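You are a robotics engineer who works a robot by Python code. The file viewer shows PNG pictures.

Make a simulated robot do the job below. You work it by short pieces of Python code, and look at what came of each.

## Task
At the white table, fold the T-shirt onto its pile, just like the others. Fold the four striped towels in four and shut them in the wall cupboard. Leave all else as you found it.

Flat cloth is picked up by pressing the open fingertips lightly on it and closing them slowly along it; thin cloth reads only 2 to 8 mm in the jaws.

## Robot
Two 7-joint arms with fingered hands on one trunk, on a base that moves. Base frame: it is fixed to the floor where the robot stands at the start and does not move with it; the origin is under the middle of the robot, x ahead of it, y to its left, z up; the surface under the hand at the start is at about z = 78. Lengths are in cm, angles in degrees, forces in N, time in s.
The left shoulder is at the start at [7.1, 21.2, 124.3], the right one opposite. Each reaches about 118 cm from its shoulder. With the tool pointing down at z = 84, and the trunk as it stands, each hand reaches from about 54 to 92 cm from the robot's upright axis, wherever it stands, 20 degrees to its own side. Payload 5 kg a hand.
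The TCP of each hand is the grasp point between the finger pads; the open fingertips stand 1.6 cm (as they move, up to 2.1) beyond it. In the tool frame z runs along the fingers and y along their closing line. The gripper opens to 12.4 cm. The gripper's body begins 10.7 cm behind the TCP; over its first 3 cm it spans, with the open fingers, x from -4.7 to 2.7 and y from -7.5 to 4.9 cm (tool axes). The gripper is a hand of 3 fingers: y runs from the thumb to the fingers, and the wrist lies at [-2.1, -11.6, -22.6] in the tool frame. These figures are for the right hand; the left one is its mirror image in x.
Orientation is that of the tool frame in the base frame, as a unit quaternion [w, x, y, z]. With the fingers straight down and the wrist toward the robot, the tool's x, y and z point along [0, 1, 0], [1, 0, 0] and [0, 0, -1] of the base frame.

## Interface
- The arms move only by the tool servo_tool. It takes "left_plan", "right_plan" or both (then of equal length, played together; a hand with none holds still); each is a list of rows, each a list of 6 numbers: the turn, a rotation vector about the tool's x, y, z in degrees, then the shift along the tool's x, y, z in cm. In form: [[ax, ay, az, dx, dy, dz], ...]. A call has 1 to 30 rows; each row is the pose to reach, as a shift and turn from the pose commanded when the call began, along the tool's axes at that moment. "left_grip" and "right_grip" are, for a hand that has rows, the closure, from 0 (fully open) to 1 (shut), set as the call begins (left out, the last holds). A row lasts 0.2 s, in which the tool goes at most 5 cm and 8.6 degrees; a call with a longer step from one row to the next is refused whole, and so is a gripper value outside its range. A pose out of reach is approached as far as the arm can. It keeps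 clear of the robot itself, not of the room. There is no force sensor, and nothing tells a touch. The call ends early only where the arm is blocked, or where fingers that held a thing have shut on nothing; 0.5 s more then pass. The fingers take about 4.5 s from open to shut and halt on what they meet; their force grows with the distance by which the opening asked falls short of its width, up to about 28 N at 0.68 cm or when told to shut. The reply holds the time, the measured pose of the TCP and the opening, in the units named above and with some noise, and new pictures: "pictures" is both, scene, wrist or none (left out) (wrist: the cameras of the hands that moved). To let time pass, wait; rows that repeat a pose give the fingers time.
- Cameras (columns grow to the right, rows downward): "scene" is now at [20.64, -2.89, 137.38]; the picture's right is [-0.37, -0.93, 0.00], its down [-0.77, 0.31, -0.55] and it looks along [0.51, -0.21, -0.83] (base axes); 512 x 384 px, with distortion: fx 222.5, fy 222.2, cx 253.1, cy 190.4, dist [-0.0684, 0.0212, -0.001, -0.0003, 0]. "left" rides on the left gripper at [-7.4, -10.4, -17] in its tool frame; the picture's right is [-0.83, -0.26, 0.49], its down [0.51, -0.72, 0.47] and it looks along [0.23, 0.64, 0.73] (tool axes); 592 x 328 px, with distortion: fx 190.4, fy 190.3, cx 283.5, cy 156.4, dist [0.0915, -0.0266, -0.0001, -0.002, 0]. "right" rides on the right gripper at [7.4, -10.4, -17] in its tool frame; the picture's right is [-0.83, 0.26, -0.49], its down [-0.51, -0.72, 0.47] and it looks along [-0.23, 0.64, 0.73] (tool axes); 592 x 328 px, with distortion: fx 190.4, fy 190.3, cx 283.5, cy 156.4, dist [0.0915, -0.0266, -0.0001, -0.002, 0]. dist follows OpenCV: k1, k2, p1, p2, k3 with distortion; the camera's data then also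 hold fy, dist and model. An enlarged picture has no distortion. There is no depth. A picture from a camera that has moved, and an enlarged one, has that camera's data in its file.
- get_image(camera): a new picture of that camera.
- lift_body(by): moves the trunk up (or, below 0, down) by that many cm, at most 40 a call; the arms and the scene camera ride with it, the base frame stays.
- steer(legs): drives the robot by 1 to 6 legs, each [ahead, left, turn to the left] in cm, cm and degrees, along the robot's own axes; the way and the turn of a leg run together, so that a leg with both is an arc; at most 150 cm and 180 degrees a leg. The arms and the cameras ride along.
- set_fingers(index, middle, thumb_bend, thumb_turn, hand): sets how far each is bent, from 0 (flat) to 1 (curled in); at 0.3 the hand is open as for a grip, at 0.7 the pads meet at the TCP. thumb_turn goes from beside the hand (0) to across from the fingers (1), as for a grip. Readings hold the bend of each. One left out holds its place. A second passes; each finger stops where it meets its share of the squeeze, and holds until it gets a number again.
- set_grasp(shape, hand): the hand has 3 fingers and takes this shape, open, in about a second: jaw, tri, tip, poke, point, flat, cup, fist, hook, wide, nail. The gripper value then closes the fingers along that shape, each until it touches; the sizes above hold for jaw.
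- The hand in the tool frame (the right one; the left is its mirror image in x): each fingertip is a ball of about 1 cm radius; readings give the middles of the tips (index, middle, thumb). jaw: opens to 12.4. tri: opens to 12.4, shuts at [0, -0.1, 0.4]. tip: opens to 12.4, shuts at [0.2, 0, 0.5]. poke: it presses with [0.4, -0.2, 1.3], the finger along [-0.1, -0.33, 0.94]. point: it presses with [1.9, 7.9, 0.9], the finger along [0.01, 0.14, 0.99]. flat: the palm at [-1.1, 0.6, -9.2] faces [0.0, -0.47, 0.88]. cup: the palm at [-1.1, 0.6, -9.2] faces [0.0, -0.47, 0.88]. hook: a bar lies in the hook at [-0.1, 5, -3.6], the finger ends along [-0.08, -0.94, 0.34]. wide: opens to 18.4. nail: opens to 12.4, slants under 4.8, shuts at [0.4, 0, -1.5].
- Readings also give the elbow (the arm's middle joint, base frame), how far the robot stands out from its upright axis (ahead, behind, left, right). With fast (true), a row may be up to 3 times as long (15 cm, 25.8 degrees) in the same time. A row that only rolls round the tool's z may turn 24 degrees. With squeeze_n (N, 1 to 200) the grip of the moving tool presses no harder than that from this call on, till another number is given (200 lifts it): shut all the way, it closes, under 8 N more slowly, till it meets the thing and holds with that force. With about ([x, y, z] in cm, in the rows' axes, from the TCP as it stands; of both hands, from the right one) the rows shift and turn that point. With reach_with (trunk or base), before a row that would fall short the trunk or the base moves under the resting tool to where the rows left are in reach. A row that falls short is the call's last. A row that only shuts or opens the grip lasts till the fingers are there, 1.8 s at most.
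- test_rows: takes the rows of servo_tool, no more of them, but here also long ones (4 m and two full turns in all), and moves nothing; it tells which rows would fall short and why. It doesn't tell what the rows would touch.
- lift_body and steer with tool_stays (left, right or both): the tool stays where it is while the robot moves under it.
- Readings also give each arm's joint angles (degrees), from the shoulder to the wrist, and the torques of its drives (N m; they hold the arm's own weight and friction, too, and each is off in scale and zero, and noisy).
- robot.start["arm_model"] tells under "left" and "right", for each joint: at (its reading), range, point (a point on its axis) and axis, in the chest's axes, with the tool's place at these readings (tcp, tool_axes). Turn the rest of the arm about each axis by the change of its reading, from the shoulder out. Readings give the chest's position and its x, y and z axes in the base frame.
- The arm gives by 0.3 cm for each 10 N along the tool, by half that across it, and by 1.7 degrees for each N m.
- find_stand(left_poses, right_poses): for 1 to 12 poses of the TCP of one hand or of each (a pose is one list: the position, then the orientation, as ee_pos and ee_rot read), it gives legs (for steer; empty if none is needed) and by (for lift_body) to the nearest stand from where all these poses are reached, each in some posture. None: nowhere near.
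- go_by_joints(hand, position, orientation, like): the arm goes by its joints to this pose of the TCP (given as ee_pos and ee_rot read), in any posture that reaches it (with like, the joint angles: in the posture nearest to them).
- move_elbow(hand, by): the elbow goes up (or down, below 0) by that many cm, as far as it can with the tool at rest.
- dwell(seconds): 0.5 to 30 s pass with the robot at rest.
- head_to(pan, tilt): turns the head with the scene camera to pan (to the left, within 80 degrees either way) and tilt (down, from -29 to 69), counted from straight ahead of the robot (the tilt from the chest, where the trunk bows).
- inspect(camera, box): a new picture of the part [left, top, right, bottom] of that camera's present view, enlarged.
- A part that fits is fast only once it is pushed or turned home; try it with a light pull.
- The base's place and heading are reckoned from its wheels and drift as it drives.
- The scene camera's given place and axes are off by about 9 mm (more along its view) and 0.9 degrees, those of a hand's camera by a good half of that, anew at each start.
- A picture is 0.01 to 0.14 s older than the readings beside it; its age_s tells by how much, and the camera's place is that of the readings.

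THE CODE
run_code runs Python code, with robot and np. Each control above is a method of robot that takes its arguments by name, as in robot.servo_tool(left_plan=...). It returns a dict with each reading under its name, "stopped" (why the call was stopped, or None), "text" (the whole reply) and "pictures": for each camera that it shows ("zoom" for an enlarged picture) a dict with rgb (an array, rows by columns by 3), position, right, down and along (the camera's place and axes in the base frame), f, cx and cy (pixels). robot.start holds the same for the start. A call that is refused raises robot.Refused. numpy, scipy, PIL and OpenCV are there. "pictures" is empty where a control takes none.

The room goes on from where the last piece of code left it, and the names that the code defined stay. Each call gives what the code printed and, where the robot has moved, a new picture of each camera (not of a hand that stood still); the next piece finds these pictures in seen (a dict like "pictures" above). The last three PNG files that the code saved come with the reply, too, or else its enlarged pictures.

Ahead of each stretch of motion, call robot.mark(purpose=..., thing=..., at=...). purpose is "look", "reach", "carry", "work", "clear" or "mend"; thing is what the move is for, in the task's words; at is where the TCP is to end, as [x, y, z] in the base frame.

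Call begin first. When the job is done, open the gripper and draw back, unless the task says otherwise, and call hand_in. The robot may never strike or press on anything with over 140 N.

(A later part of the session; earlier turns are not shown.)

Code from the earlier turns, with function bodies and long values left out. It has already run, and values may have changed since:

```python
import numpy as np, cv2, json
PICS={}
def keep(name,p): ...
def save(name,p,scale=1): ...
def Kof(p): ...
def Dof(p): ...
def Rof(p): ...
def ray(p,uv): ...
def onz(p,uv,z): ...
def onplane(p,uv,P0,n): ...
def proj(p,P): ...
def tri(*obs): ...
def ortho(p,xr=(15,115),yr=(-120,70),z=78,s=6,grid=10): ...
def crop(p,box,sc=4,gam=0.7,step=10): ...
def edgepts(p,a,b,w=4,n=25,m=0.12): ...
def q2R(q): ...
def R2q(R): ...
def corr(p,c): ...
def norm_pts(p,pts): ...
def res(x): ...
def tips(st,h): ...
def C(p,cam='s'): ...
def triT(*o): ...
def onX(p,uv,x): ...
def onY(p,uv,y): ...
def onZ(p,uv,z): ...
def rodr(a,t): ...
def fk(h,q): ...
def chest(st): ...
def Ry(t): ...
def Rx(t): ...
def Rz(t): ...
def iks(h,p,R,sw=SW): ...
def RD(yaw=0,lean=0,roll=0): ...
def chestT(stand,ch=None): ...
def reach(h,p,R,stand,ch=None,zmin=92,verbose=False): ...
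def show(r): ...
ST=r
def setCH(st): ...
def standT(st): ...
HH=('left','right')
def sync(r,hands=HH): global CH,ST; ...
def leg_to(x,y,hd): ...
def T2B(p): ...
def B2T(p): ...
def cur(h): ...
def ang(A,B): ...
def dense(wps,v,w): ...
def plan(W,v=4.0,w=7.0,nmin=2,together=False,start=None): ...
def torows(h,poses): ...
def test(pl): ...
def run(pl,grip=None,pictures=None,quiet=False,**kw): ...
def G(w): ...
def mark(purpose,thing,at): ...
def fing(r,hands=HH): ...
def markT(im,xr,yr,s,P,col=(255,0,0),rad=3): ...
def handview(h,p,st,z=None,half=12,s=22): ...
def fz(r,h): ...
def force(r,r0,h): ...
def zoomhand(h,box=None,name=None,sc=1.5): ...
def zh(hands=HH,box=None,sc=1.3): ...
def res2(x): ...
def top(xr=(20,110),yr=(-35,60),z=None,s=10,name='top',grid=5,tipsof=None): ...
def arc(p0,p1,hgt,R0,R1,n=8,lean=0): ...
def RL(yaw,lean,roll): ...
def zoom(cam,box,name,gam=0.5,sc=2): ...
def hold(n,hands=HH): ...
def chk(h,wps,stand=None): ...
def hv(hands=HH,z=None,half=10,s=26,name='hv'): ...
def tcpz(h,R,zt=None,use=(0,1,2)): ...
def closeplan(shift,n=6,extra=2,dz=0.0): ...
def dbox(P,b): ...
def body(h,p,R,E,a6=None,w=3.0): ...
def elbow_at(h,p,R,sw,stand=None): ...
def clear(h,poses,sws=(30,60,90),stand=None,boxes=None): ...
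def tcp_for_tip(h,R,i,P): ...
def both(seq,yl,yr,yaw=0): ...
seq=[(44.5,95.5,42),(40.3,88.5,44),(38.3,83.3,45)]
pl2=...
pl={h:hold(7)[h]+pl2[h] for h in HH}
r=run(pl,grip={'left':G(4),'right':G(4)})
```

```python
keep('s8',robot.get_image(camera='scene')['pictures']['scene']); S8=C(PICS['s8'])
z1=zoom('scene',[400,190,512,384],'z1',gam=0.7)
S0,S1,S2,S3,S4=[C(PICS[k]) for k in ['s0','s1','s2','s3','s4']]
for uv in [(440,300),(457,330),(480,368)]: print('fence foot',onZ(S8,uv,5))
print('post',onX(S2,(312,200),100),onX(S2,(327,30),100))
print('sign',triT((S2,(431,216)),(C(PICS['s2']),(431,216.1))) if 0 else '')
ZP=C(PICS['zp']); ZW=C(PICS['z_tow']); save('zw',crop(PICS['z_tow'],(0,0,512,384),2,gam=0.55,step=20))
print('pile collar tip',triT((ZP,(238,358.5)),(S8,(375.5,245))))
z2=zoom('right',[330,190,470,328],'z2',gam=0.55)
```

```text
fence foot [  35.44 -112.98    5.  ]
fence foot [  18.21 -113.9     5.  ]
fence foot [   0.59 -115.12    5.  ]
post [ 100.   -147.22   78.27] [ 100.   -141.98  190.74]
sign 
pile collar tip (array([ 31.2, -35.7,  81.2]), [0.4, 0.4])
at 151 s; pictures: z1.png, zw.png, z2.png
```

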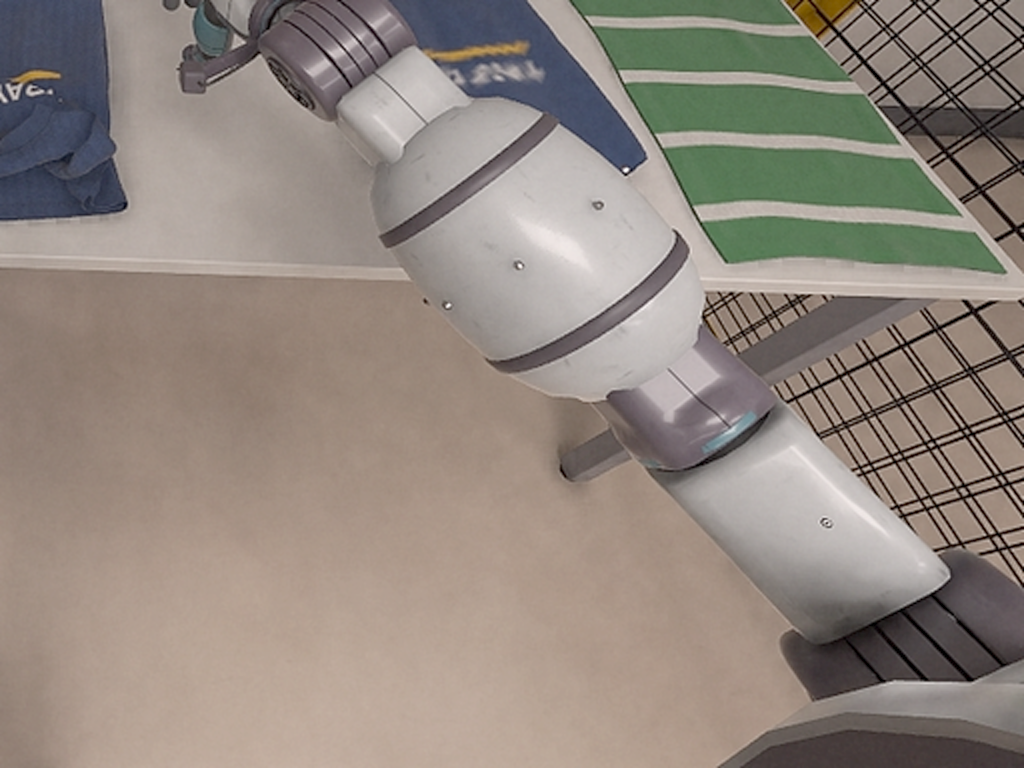

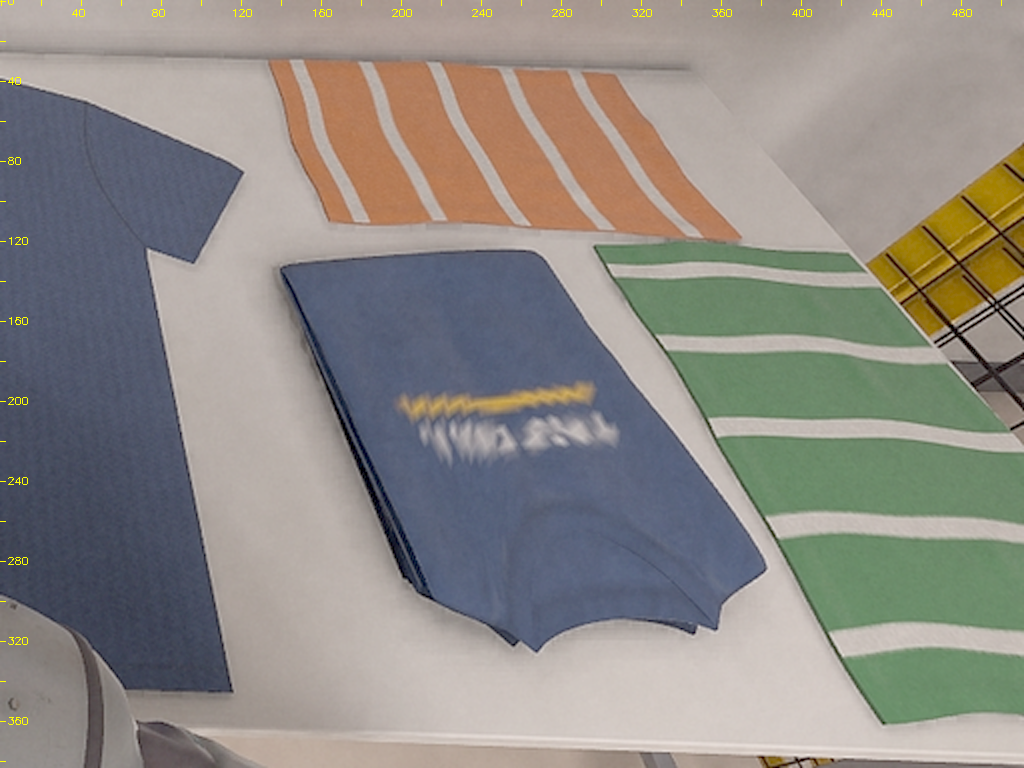

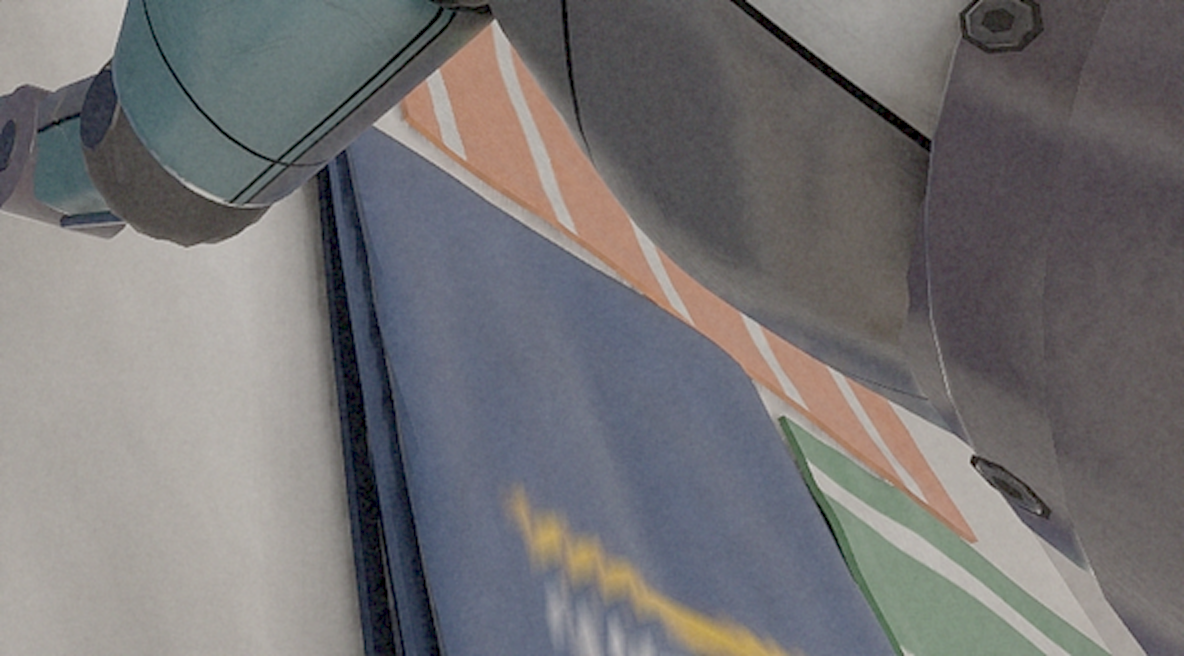

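```python
print('far left',triT((ZP,(126,43)),(ZW,(141.5,134))))
print('collar L',triT((ZP,(238,358.5)),(ZW,(268.5,326))))
print('shoulder L',triT((ZP,(168,311)),(ZW,(215,299))))
print('bar R end',triT((ZP,(368,174)),(ZW,(295,194))))
for n_,uv in dict(fl=(141.5,134),fr=(270,126.5),cl=(268.5,326),cr=(359,315),sl=(215,299),sr=(383,284),b0=(201,201),b1=(295,194)).items(): print(n_,onZ(ZW,uv,81.5))
for x,z,ln in [(57,80,0),(47,98,15),(38,118,35),(38,118,50),(34,119,45),(34,119,60),(66,84,0)]:
    print(x,z,ln,reach('left',(x,22.8,z),RD(0,ln),standT(ST),zmin=80))
```

```text
far left (array([ 64.2, -25.6,  83.1]), [0.13, 0.13])
collar L (array([ 32. , -38.3,  78.1]), [0.08, 0.08])
shoulder L (array([ 34.3, -29.1,  82.5]), [0.06, 0.06])
bar R end (array([ 52.1, -49.4,  83.2]), [0.14, 0.14])
fl [ 65.45 -26.6   81.5 ]
fr [ 68.26 -53.51  81.5 ]
cl [ 31.03 -36.09  81.5 ]
cr [ 32.92 -50.43  81.5 ]
sl [ 34.56 -29.59  81.5 ]
sr [ 37.56 -56.93  81.5 ]
b0 [ 51.01 -33.32  81.5 ]
b1 [ 52.95 -50.92  81.5 ]
57 80 0 (54.0, array([ 71.,  31., -90.,  77.,  34., -51.,  67.]), array([ 16.,  54., 118.]))
47 98 15 (31.0, array([ 30.,  19., -25., 113.,   2., -78.,  31.]), array([-3., 47., 96.]))
38 118 35 (5.0, array([ 25.,   6., -16., 139., -10., -84.,  15.]), array([-5., 37., 93.]))
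38 118 50 (5.0, array([ 15.,   9., -17., 139., -18., -61.,  20.]), array([-13.,  39.,  91.]))
34 119 45 (-1.0, array([ 15.,   6., -17., 145., -15., -71.,  15.]), array([-13.,  37.,  91.]))
34 119 60 (1.0, array([  6.,   7., -17., 143., -25., -46.,  22.]), array([-21.,  37.,  90.]))
66 84 0 (47.0, array([ 77.,  24., -92.,  61.,  46., -46.,  56.]), array([ 20.,  49., 121.]))
at 151 s; pictures: none, as the robot has not moved
```

```python
Rg=RD(2,1.5)
gL=np.array([57.0,22.9]); gR=np.array([57.9,1.1])
pl=plan({'left':[((54,25,86),RD(0,6)),((*gL,82.8),Rg)],'right':[((55,-2,86),RD(3,6)),((*gR,83),Rg)]},v=3,together=True); assert 'every row' in test(pl)['text']
mark('reach','T-shirt',(*gL,80.2))
r=run(pl,grip={'left':G(6.5),'right':G(6.5)}); fing(r); hv(z=79.4); zh()
```

```text
7 rows; every row is in reach
left fingertips at the last pose, as now bent (base frame): [[63.9, 4.1, 82.4], [64.5, 6.4, 82.4], [58.2, 6.4, 82.4]]
right fingertips at the last pose, as now bent (base frame): [[58.9, -15.5, 82.7], [58.3, -17.8, 82.8], [52.8, -14.7, 82.7]]
t=153.0 stopped=None base=[-18.83, 17.71, -16.8] chest=[-19.83, 17.92, 137.65] bow=8.4 travel=[-55.7, 0.6]
 left: T[56.92 22.93 82.87] w=6.39 elbowT[  6.  46. 101.] q=[42.1, 18.2, -36.0, 81.1, 11.7, -67.4, 35.2] tq=[34.76, 6.6, 10.07, 17.65, -0.64, 1.12, 0.16]
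 right: T[57.96  1.24 83.14] w=6.3 elbowT[  7. -22. 101.] q=[44.1, 17.9, -37.7, 78.9, 14.7, -65.5, 32.0] tq=[34.98, 2.96, 11.12, 15.65, -0.28, 0.81, 0.04]
 left err=[-0.08  0.03  0.07] w=6.39 bend=[0.49, 0.49, 0.5, 1.0] tipz=[82.45 82.46 82.33] tool=[[-0.83, 4.15, 0.53], [1.67, 4.2, 0.52], [-0.03, -4.28, 0.43]]
 right err=[0.06 0.14 0.14] w=6.3 bend=[0.49, 0.49, 0.5, 1.0] tipz=[82.68 82.79 82.72] tool=[[0.91, 4.18, 0.56], [-1.57, 4.16, 0.45], [-0.05, -4.46, 0.31]]
at 153 s; pictures: scene, right, left, hv.png, zh.png
```

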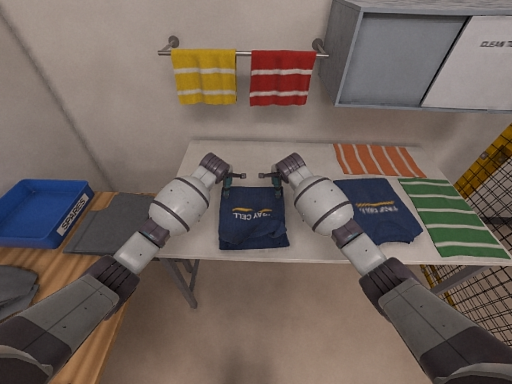

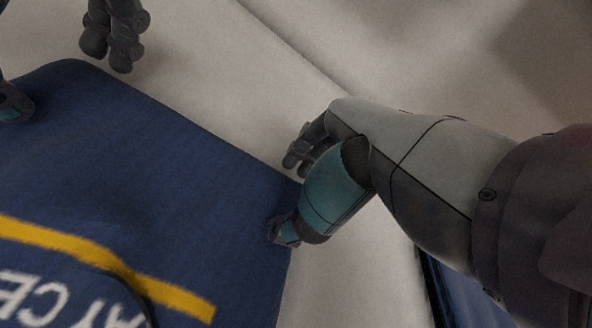

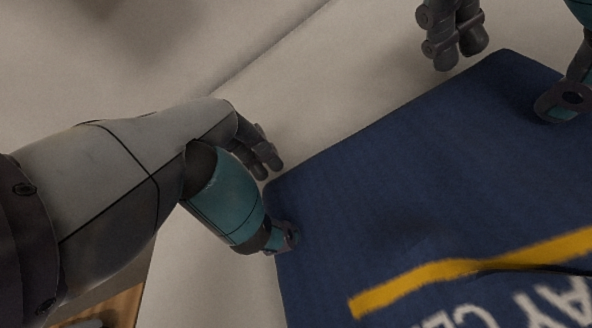

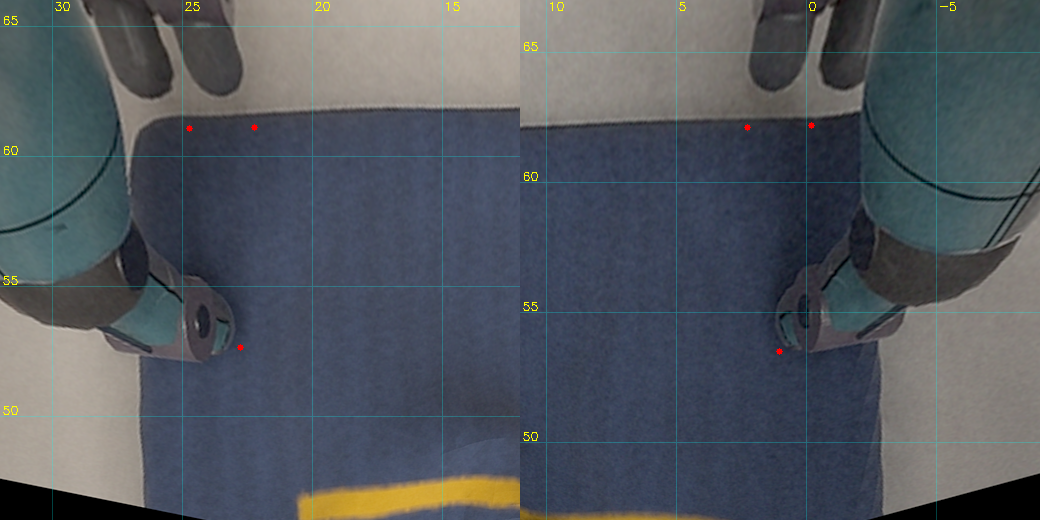

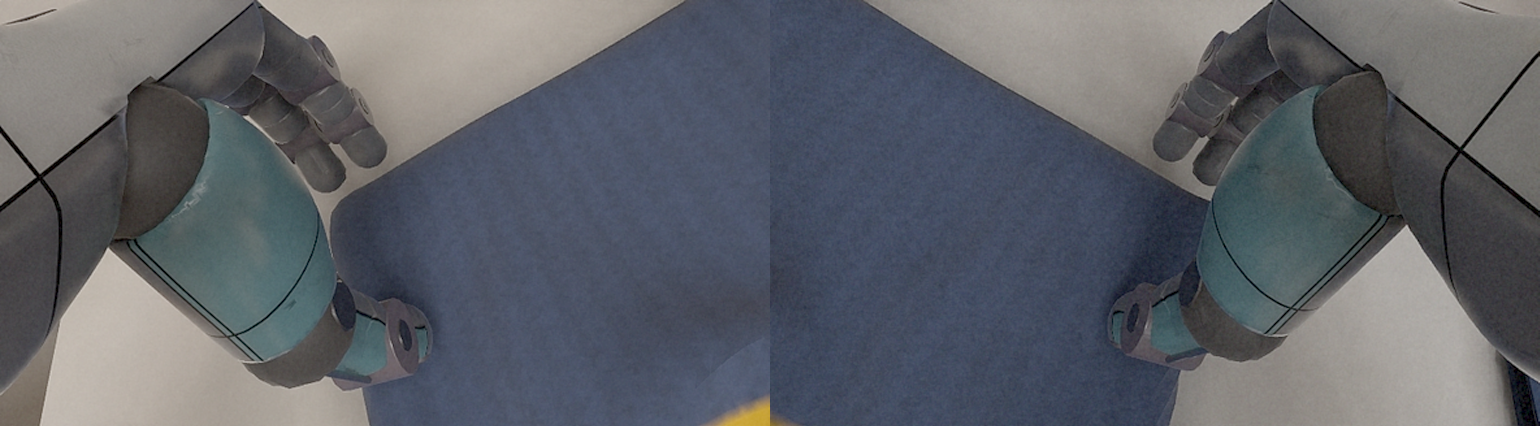

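```python
def press(targets,zt0,want=0.32,v=1.0,grip=None):
    """lower onto the cloth, then once more if the touch is too faint"""
    W={h:[((*xy,tcpz(h,R,zt0[h])),R)] for h,(xy,R) in targets.items()}
    r=run(plan(W,v=v,nmin=3),grip=grip,quiet=True); fing(r,list(targets))
    return r
r=press({'left':((56.2,23.3),Rg),'right':((56.9,0.5),Rg)},{'left':79.55,'right':79.8})
```

```text
tip heights [-0.42 -0.41 -0.54]
  tip heights [-0.45 -0.34 -0.43]
 left err=[-0.09 -0.03  0.39] w=6.33 bend=[0.49, 0.49, 0.5, 1.0] tipz=[80.   80.01 80.  ] tool=[[-0.83, 4.15, 0.53], [1.67, 4.2, 0.52], [0.01, -4.2, 0.31]]
 right err=[0.01 0.15 0.33] w=6.27 bend=[0.49, 0.49, 0.51, 1.0] tipz=[80.11 80.22 80.12] tool=[[0.91, 4.18, 0.56], [-1.57, 4.16, 0.45], [0.0, -4.21, 0.35]]
at 154 s; pictures: scene, right, left
```

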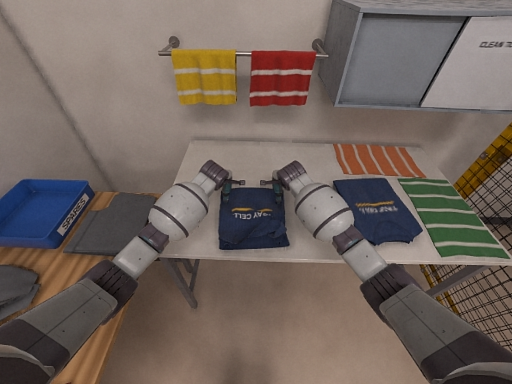

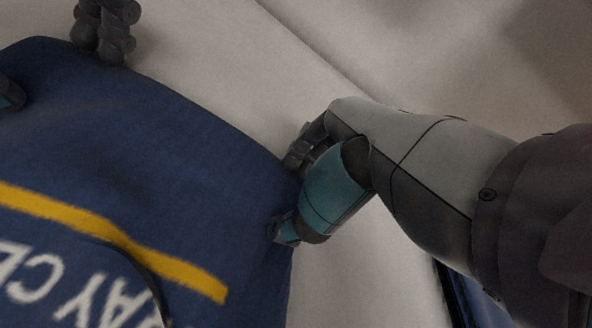

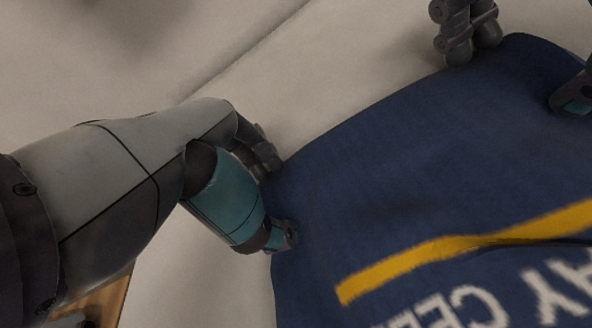

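```python
r=run(closeplan({'left':0,'right':0},n=10,extra=4,dz=-0.15),grip={'left':1,'right':1},quiet=True); fing(r); save('zh0',np.hstack([zoomhand(h,None,sc=1.3) for h in HH]))
mark('carry','T-shirt',(61,-29,85))
pl=plan({'left':[((56,23.3,83),RD(2,3)),((53.5,23.3,91),RD(2,10))],'right':[((56.7,0.5,83.2),RD(2,3)),((54.2,0.5,91.2),RD(2,10))]},v=2,together=True)
r=run(pl); fing(r); zh(box=[150,80,450,328])
```

```text
left err=[-0.09 -0.12  0.66] w=0.0 bend=[0.71, 0.71, 0.6, 1.0] tipz=[80.17 80.05 80.07] tool=[[-0.96, 0.15, 0.38], [1.67, 0.24, 0.49], [0.11, -2.78, 0.39]]
 right err=[0.02 0.19 0.68] w=0.0 bend=[0.69, 0.71, 0.62, 1.0] tipz=[80.26 80.21 80.33] tool=[[0.93, 0.39, 0.53], [-1.8, 0.53, 0.57], [-0.02, -2.5, 0.37]]
t=163.9 stopped=None base=[-18.83, 17.71, -16.8] chest=[-19.82, 17.9, 137.65] bow=8.3 travel=[-55.7, 0.6]
 left: T[53.5  23.39 91.06] w=0.0 elbowT[  3.  49. 100.] q=[38.4, 23.0, -35.2, 97.5, 7.3, -71.4, 39.5] tq=[31.78, 8.01, 11.87, 17.79, -1.17, 1.03, 0.23]
 right: T[54.16  0.48 91.37] w=0.0 elbowT[  4. -27. 101.] q=[39.8, 23.0, -36.0, 96.3, 10.4, -69.5, 36.3] tq=[32.0, 4.94, 12.86, 13.71, -0.82, 0.66, -0.03]
 left err=[0.   0.09 0.06] w=0.0 bend=[0.71, 0.71, 0.61, 1.0] tipz=[90.71 90.62 90.25] tool=[[-0.96, 0.15, 0.38], [1.67, 0.24, 0.49], [0.09, -2.64, 0.36]]
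 right err=[-0.04 -0.02  0.17] w=0.0 bend=[0.69, 0.71, 0.62, 1.0] tipz=[90.91 90.9  90.58] tool=[[0.93, 0.39, 0.53], [-1.8, 0.53, 0.57], [-0.02, -2.5, 0.37]]
at 164 s; pictures: scene, right, left, zh0.png, zh.png
```

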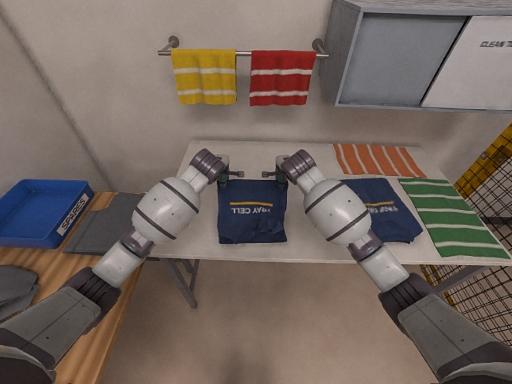

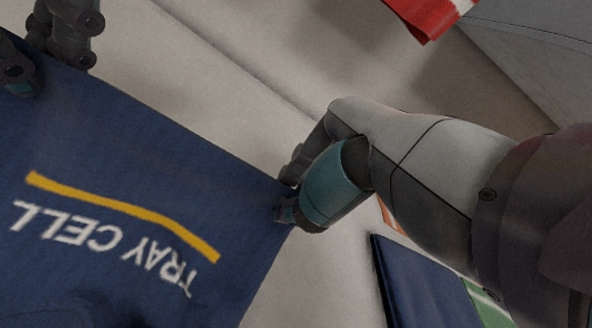

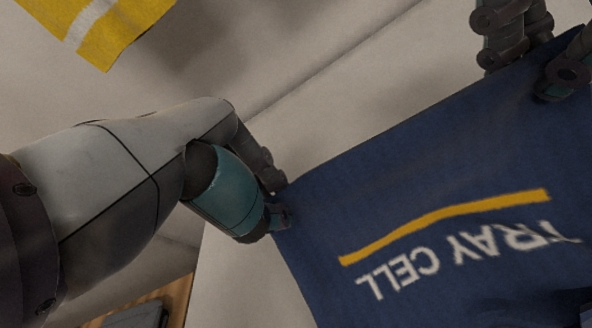

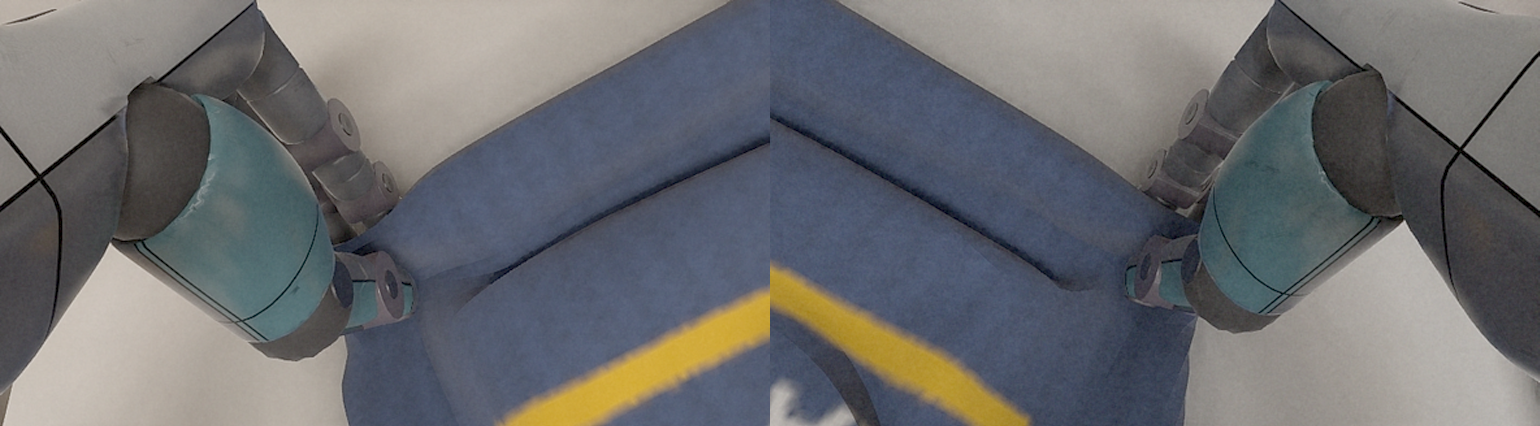

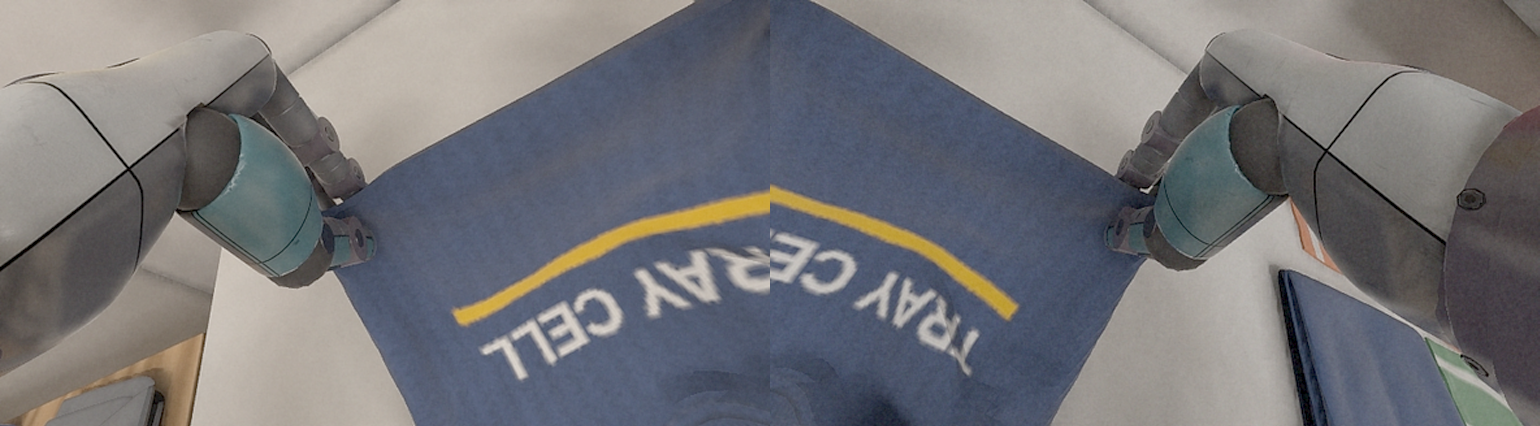

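```python
pl=plan({'left':[((48.5,23.3,103),RD(2,20)),((45,23.3,117),RD(2,32))],'right':[((49,0.5,103.2),RD(2,20)),((45.5,0.5,117.2),RD(2,32))]},v=3,together=True); assert 'every row' in test(pl)['text']
r=run(pl); fing(r); zoom('scene',[190,90,320,270],'z1'); zh(box=[150,80,500,328])
```

```text
11 rows; every row is in reach
left fingertips at the last pose, as now bent (base frame): [[49.8, 8.5, 116.8], [50.7, 11.0, 116.8], [47.9, 10.1, 115.4]]
right fingertips at the last pose, as now bent (base frame): [[44.5, -11.8, 117.1], [43.9, -14.5, 117.1], [41.9, -12.1, 115.7]]
t=167.1 stopped=None base=[-18.83, 17.71, -16.8] chest=[-19.79, 17.88, 137.64] bow=8.3 travel=[-55.7, 0.6]
 left: T[ 44.95  23.38 116.93] w=0.0 elbowT[  3.  53. 102.] q=[40.4, 27.9, -31.3, 128.5, -0.7, -84.8, 41.9] tq=[28.53, 9.44, 11.56, 13.12, -1.69, 1.13, 0.21]
 right: T[ 45.48   0.45 117.13] w=0.0 elbowT[  4. -31. 103.] q=[41.0, 28.4, -31.3, 127.7, 2.8, -81.8, 40.2] tq=[28.18, 5.78, 12.9, 10.98, -1.46, 1.01, -0.08]
 left err=[-0.05  0.08 -0.07] w=0.0 bend=[0.71, 0.71, 0.61, 1.0] tipz=[116.69 116.69 115.17] tool=[[-0.96, 0.15, 0.38], [1.82, 0.53, 0.6], [0.12, -2.52, 0.51]]
 right err=[-0.02 -0.05 -0.07] w=0.0 bend=[0.69, 0.71, 0.62, 1.0] tipz=[116.93 116.93 115.53] tool=[[0.86, 0.44, 0.51], [-1.8, 0.53, 0.57], [0.06, -2.41, 0.39]]
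at 168 s; pictures: scene, right, left, z1.png, zh.png
```

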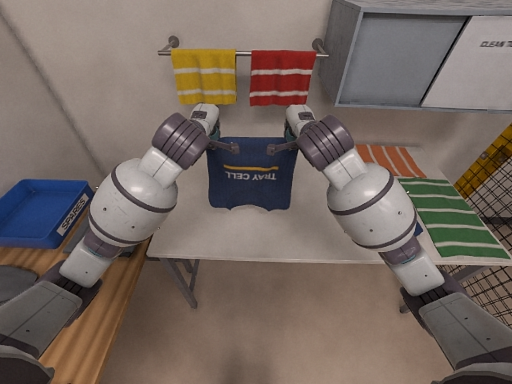

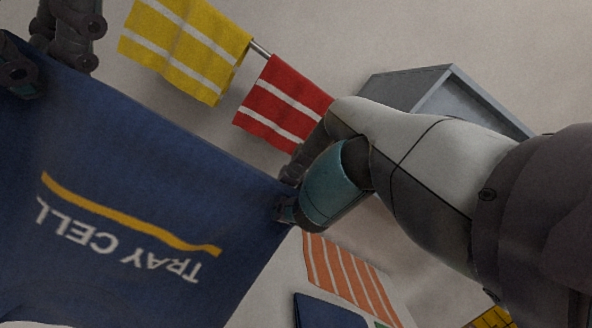

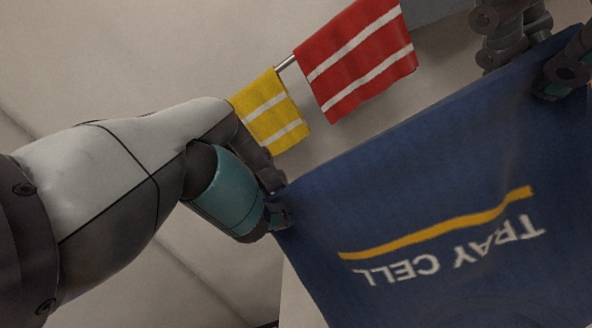

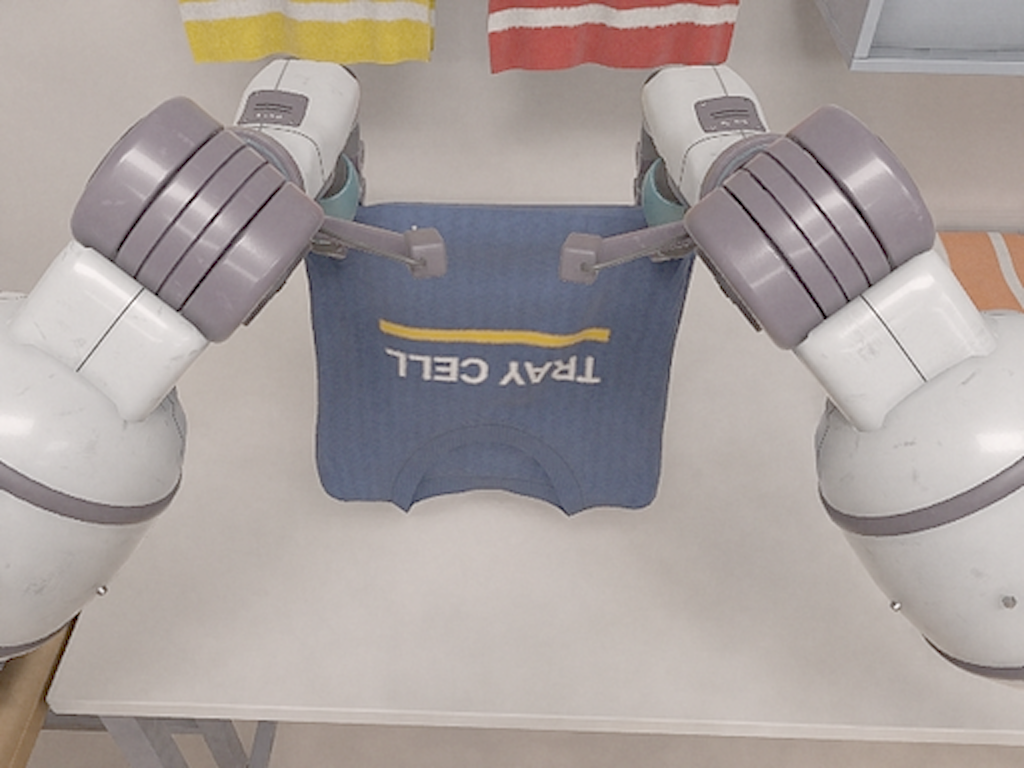

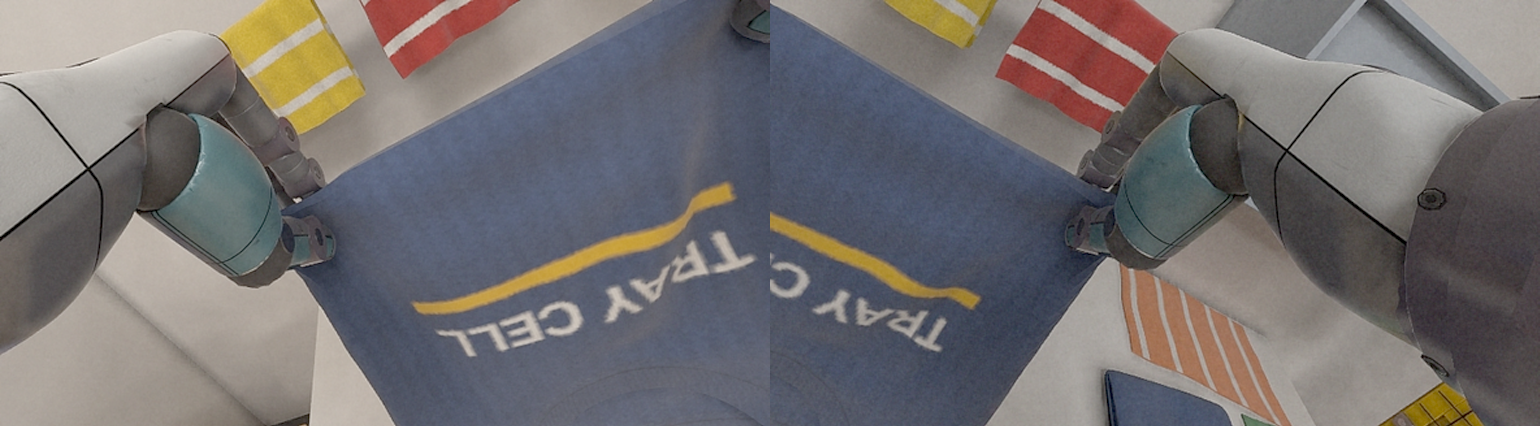

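```python
p=C(robot.get_image(camera='scene')['pictures']['scene'])
print('bottom',onX(p,(230,210.5),45.5),onX(p,(269,211),45.5), onX(p,(212,207),45.5))
lg=leg_to(-32.1,-47.9,4.5); print(lg)
mark('carry','T-shirt',(36,-31,117))
r=robot.steer(legs=[lg]); sync(r); show(r); print(standT(r), r['stands out'])
keep('s9',r['pictures']['scene'])
ZA=top(xr=(20,80),yr=(-75,-10),z=82.5,s=14); zh(box=[150,80,592,328])
```

```text
bottom [45.5  20.98 81.58] [45.5   4.83 82.  ] [45.5  28.25 83.51]
[-11.253687902935056, -59.079550036046506, 4.600000000000001]
t=175.5 stopped=None base=[-44.16, -36.02, -12.4] chest=[-45.43, -35.65, 137.66] bow=8.3 travel=[-55.7, 0.6]
 left: T[ 34.7  -30.07 116.98] w=0.0 elbowT[ -9.  -3. 102.] q=[40.4, 27.9, -31.3, 128.5, -0.8, -84.8, 41.9] tq=[28.0, 8.35, 11.5, 12.67, -1.77, 0.99, 0.17]
 right: T[ 36.97 -52.86 117.23] w=0.0 elbowT[ -2. -87. 103.] q=[41.1, 28.3, -31.3, 127.7, 2.7, -81.8, 40.2] tq=[27.54, 6.44, 11.89, 9.75, -1.17, 1.01, -0.07]
(np.float64(-31.946715447382473), np.float64(-47.190606820891524), np.float64(4.299999999999999)) [72.0, 26.0, 51.0, 51.0]
at 176 s; pictures: scene, right, left, top.png, zh.png
```

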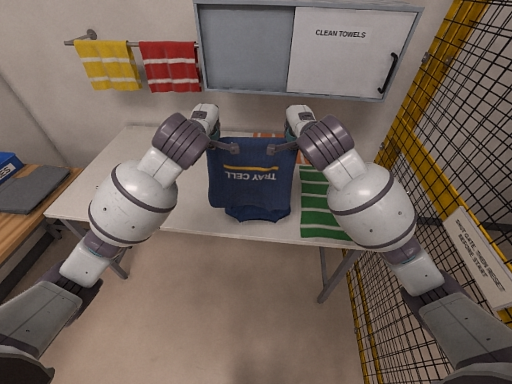

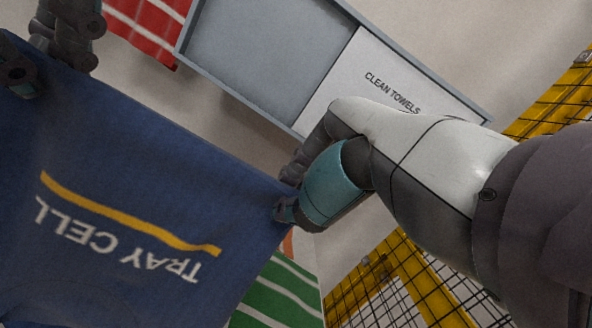

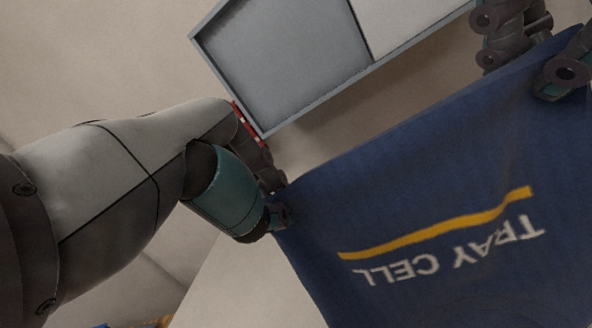

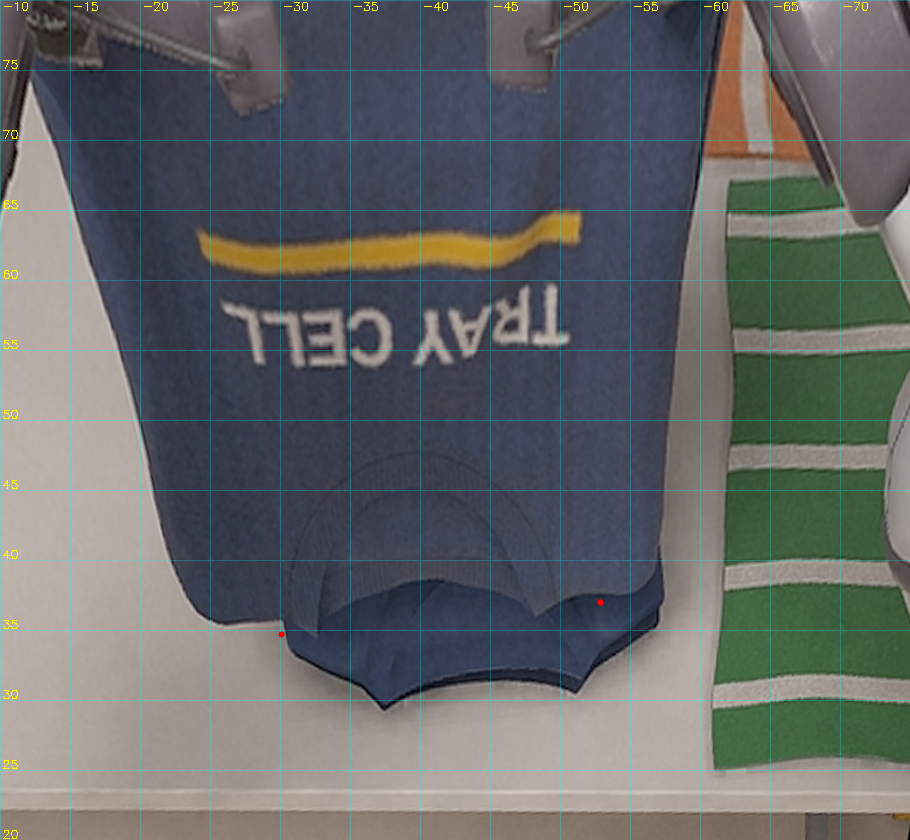

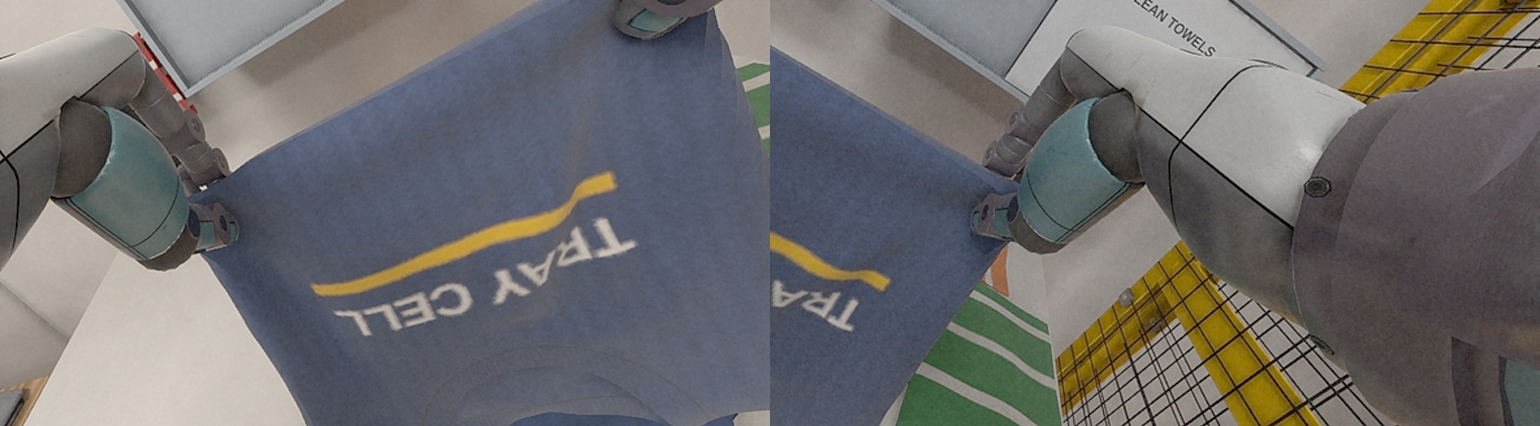

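```python
def pair(c,z,yaw,lean,half=11.45,dz=0.2,roll=0):
    u=np.array([np.cos(np.radians(yaw)),np.sin(np.radians(yaw))]); n=np.array([-u[1],u[0]]); c=np.array(c,float)
    return ((*(c+half*n),z),RD(yaw,lean,roll)),((*(c-half*n),z+dz),RD(yaw,lean,-roll))
def pairs(lst):
    P=[pair(*a) for a in lst]; return {'left':[p[0] for p in P],'right':[p[1] for p in P]}
ay=lambda x:-39.0-(66.2-x)*np.tan(np.radians(7.5))
seq=[((x,ay(x)),z,7.5,ln) for x,z,ln in [(33.8,114,30),(34.3,111,28),(38.5,108.5,25),(47,100,18),(55,91,9),(58.3,86.3,3)]]
pl=plan(pairs(seq),v=2.5,together=True); clear('left',pl['left']); clear('right',pl['right']); assert 'every row' in test(pl)['text']
mark('carry','T-shirt',pl['left'][-1][0])
r=run(pl); fing(r); ZA=top(xr=(20,80),yr=(-70,-15),z=83.5,s=14); zh(box=[150,80,592,328])
```

```text
left {}
right {}
18 rows; every row is in reach
left fingertips at the last pose, as now bent (base frame): [[46.1, -44.6, 85.9], [46.9, -42.0, 85.7], [43.7, -43.2, 85.8]]
right fingertips at the last pose, as now bent (base frame): [[43.2, -65.5, 86.1], [42.7, -68.2, 86.0], [40.2, -65.9, 86.0]]
t=180.1 stopped=None base=[-44.16, -36.02, -12.4] chest=[-45.43, -35.62, 137.66] bow=8.3 travel=[-55.7, 0.6]
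 left: T[ 56.69 -28.63  86.25] w=0.0 elbowT[  2. -15. 106.] q=[53.0, 12.6, -35.6, 63.3, 12.8, -61.8, 31.6] tq=[40.79, 4.74, 9.58, 18.05, -0.97, 0.85, 0.2]
 right: T[ 59.7  -51.39  86.46] w=0.0 elbowT[  7. -74. 107.] q=[55.2, 12.8, -36.7, 59.7, 19.3, -57.9, 23.8] tq=[42.14, 2.65, 10.08, 13.61, -0.51, 0.67, -0.13]
 left err=[-0.12  0.06 -0.05] w=0.0 bend=[0.71, 0.71, 0.61, 1.0] tipz=[85.87 85.83 85.73] tool=[[-0.82, 0.04, 0.38], [1.79, 0.36, 0.44], [0.2, -2.5, 0.39]]
 right err=[-0.1  -0.   -0.04] w=0.0 bend=[0.7, 0.71, 0.62, 1.0] tipz=[85.99 85.95 85.99] tool=[[0.9, 0.39, 0.49], [-1.73, 0.31, 0.52], [0.06, -2.44, 0.35]]
at 180 s; pictures: scene, right, left, top.png, zh.png
```

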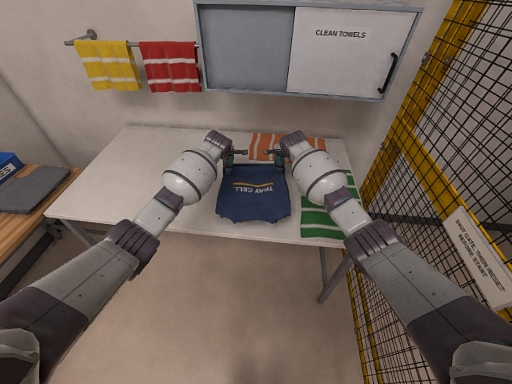

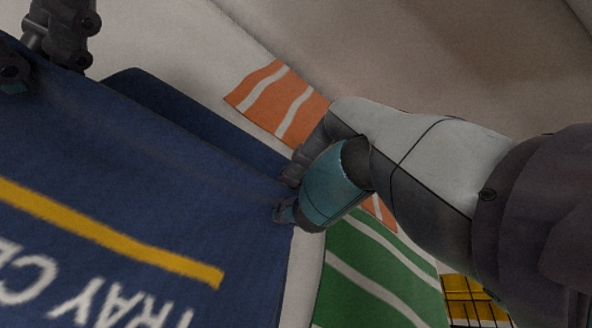

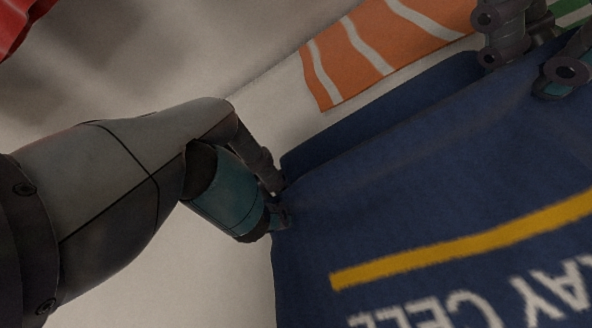

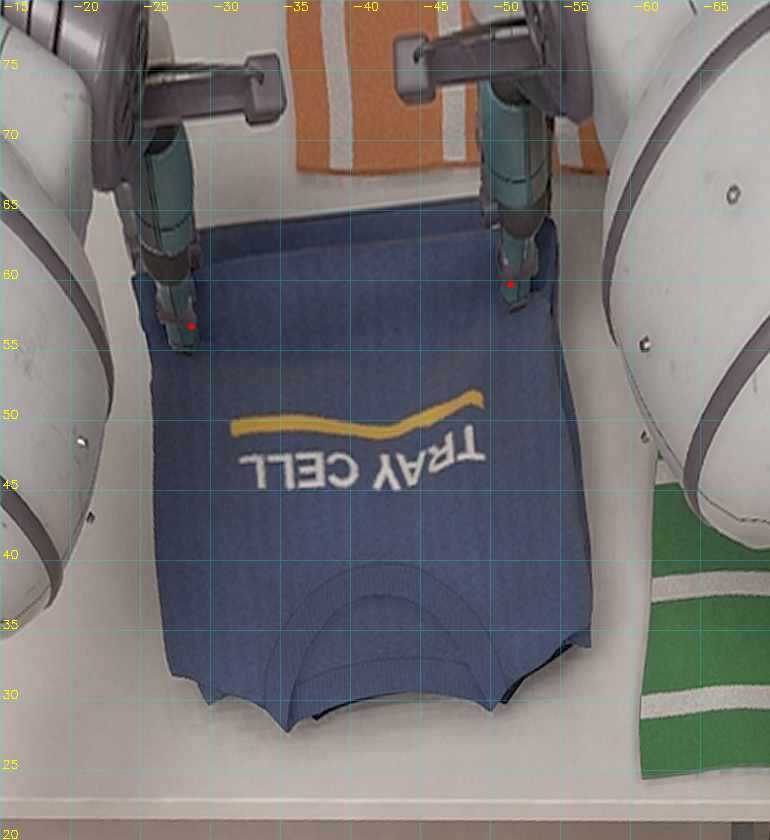

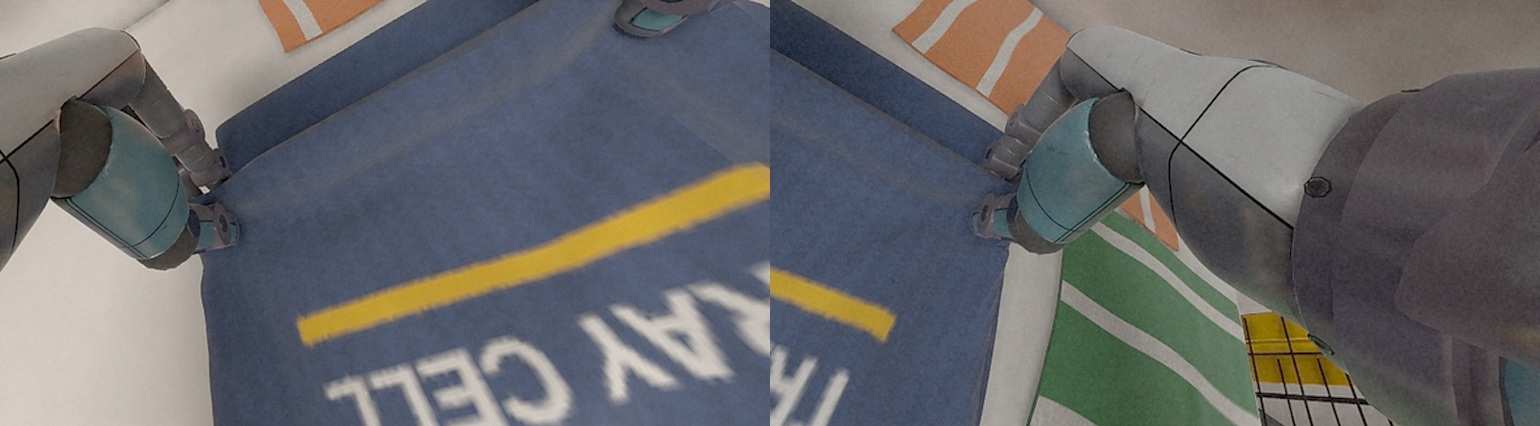

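```python
ay2=lambda x:ay(x)-0.7
seq=[((x,ay2(x)),z,7.5,ln) for x,z,ln in [(60.6,87.0,16),(60.8,86.8,28),(60.0,85.7,28)]]
pl=plan(pairs(seq),v=1.2,w=5,together=True); clear('left',pl['left']); clear('right',pl['right']); assert 'every row' in test(pl)['text']
r=run(pl,quiet=True); fing(r)
save('zh0',np.hstack([zoomhand(h,[150,80,592,328],sc=1.3) for h in HH]))
seq=[((x,ay2(x)),z,7.5,ln) for x,z,ln in [(61.0,85.6,15),(62.0,85.6,6)]]
pl=plan(pairs(seq),v=1,w=4,together=True,nmin=11)
mark('clear','T-shirt',pl['left'][-1][0])
r=run(pl,grip={'left':G(5.5),'right':G(5.5)}); fing(r); ZA=top(xr=(20,80),yr=(-70,-15),z=83.5,s=14); zh(box=[150,80,592,328])
```

```text
left {}
right {}
8 rows; every row is in reach
left fingertips at the last pose, as now bent (base frame): [[47.7, -45.6, 85.4], [48.4, -43.1, 85.4], [45.6, -44.2, 84.2]]
right fingertips at the last pose, as now bent (base frame): [[44.8, -66.5, 85.7], [44.2, -69.1, 85.7], [42.0, -66.9, 84.5]]
 left err=[-0.03  0.05  0.09] w=0.0 bend=[0.71, 0.71, 0.62, 1.0] tipz=[85.48 85.48 84.34] tool=[[-0.91, 0.08, 0.39], [1.84, 0.47, 0.6], [0.11, -2.41, 0.37]]
 right err=[-0.06  0.08  0.18] w=0.0 bend=[0.69, 0.71, 0.62, 1.0] tipz=[85.83 85.77 84.6 ] tool=[[0.9, 0.39, 0.49], [-1.83, 0.46, 0.59], [-0.01, -2.41, 0.39]]
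t=185.5 stopped=None base=[-44.16, -36.02, -12.4] chest=[-45.45, -35.62, 137.71] bow=8.2 travel=[-55.7, 0.6]
 left: T[ 60.47 -28.86  85.63] w=5.34 elbowT[  4. -17. 108.] q=[56.2, 10.1, -36.6, 54.5, 11.3, -54.5, 31.8] tq=[42.63, 2.45, 7.95, 19.11, -0.49, 1.19, 0.27]
 right: T[ 63.44 -51.56  85.84] w=5.58 elbowT[  9. -72. 109.] q=[58.4, 10.7, -37.6, 50.7, 19.0, -50.1, 22.4] tq=[43.52, -0.2, 8.91, 14.37, -0.01, 1.0, -0.09]
 left err=[-0.03  0.04  0.03] w=5.34 bend=[0.52, 0.52, 0.54, 1.0] tipz=[85.55 85.47 84.86] tool=[[-0.83, 3.63, 0.46], [1.48, 3.75, 0.56], [-0.02, -3.81, 0.37]]
 right err=[-0.05  0.04  0.04] w=5.58 bend=[0.52, 0.52, 0.52, 1.0] tipz=[85.78 85.74 85.1 ] tool=[[0.81, 3.73, 0.46], [-1.57, 3.66, 0.49], [-0.02, -3.88, 0.33]]
at 186 s; pictures: scene, right, left, zh0.png, top.png, zh.png
```

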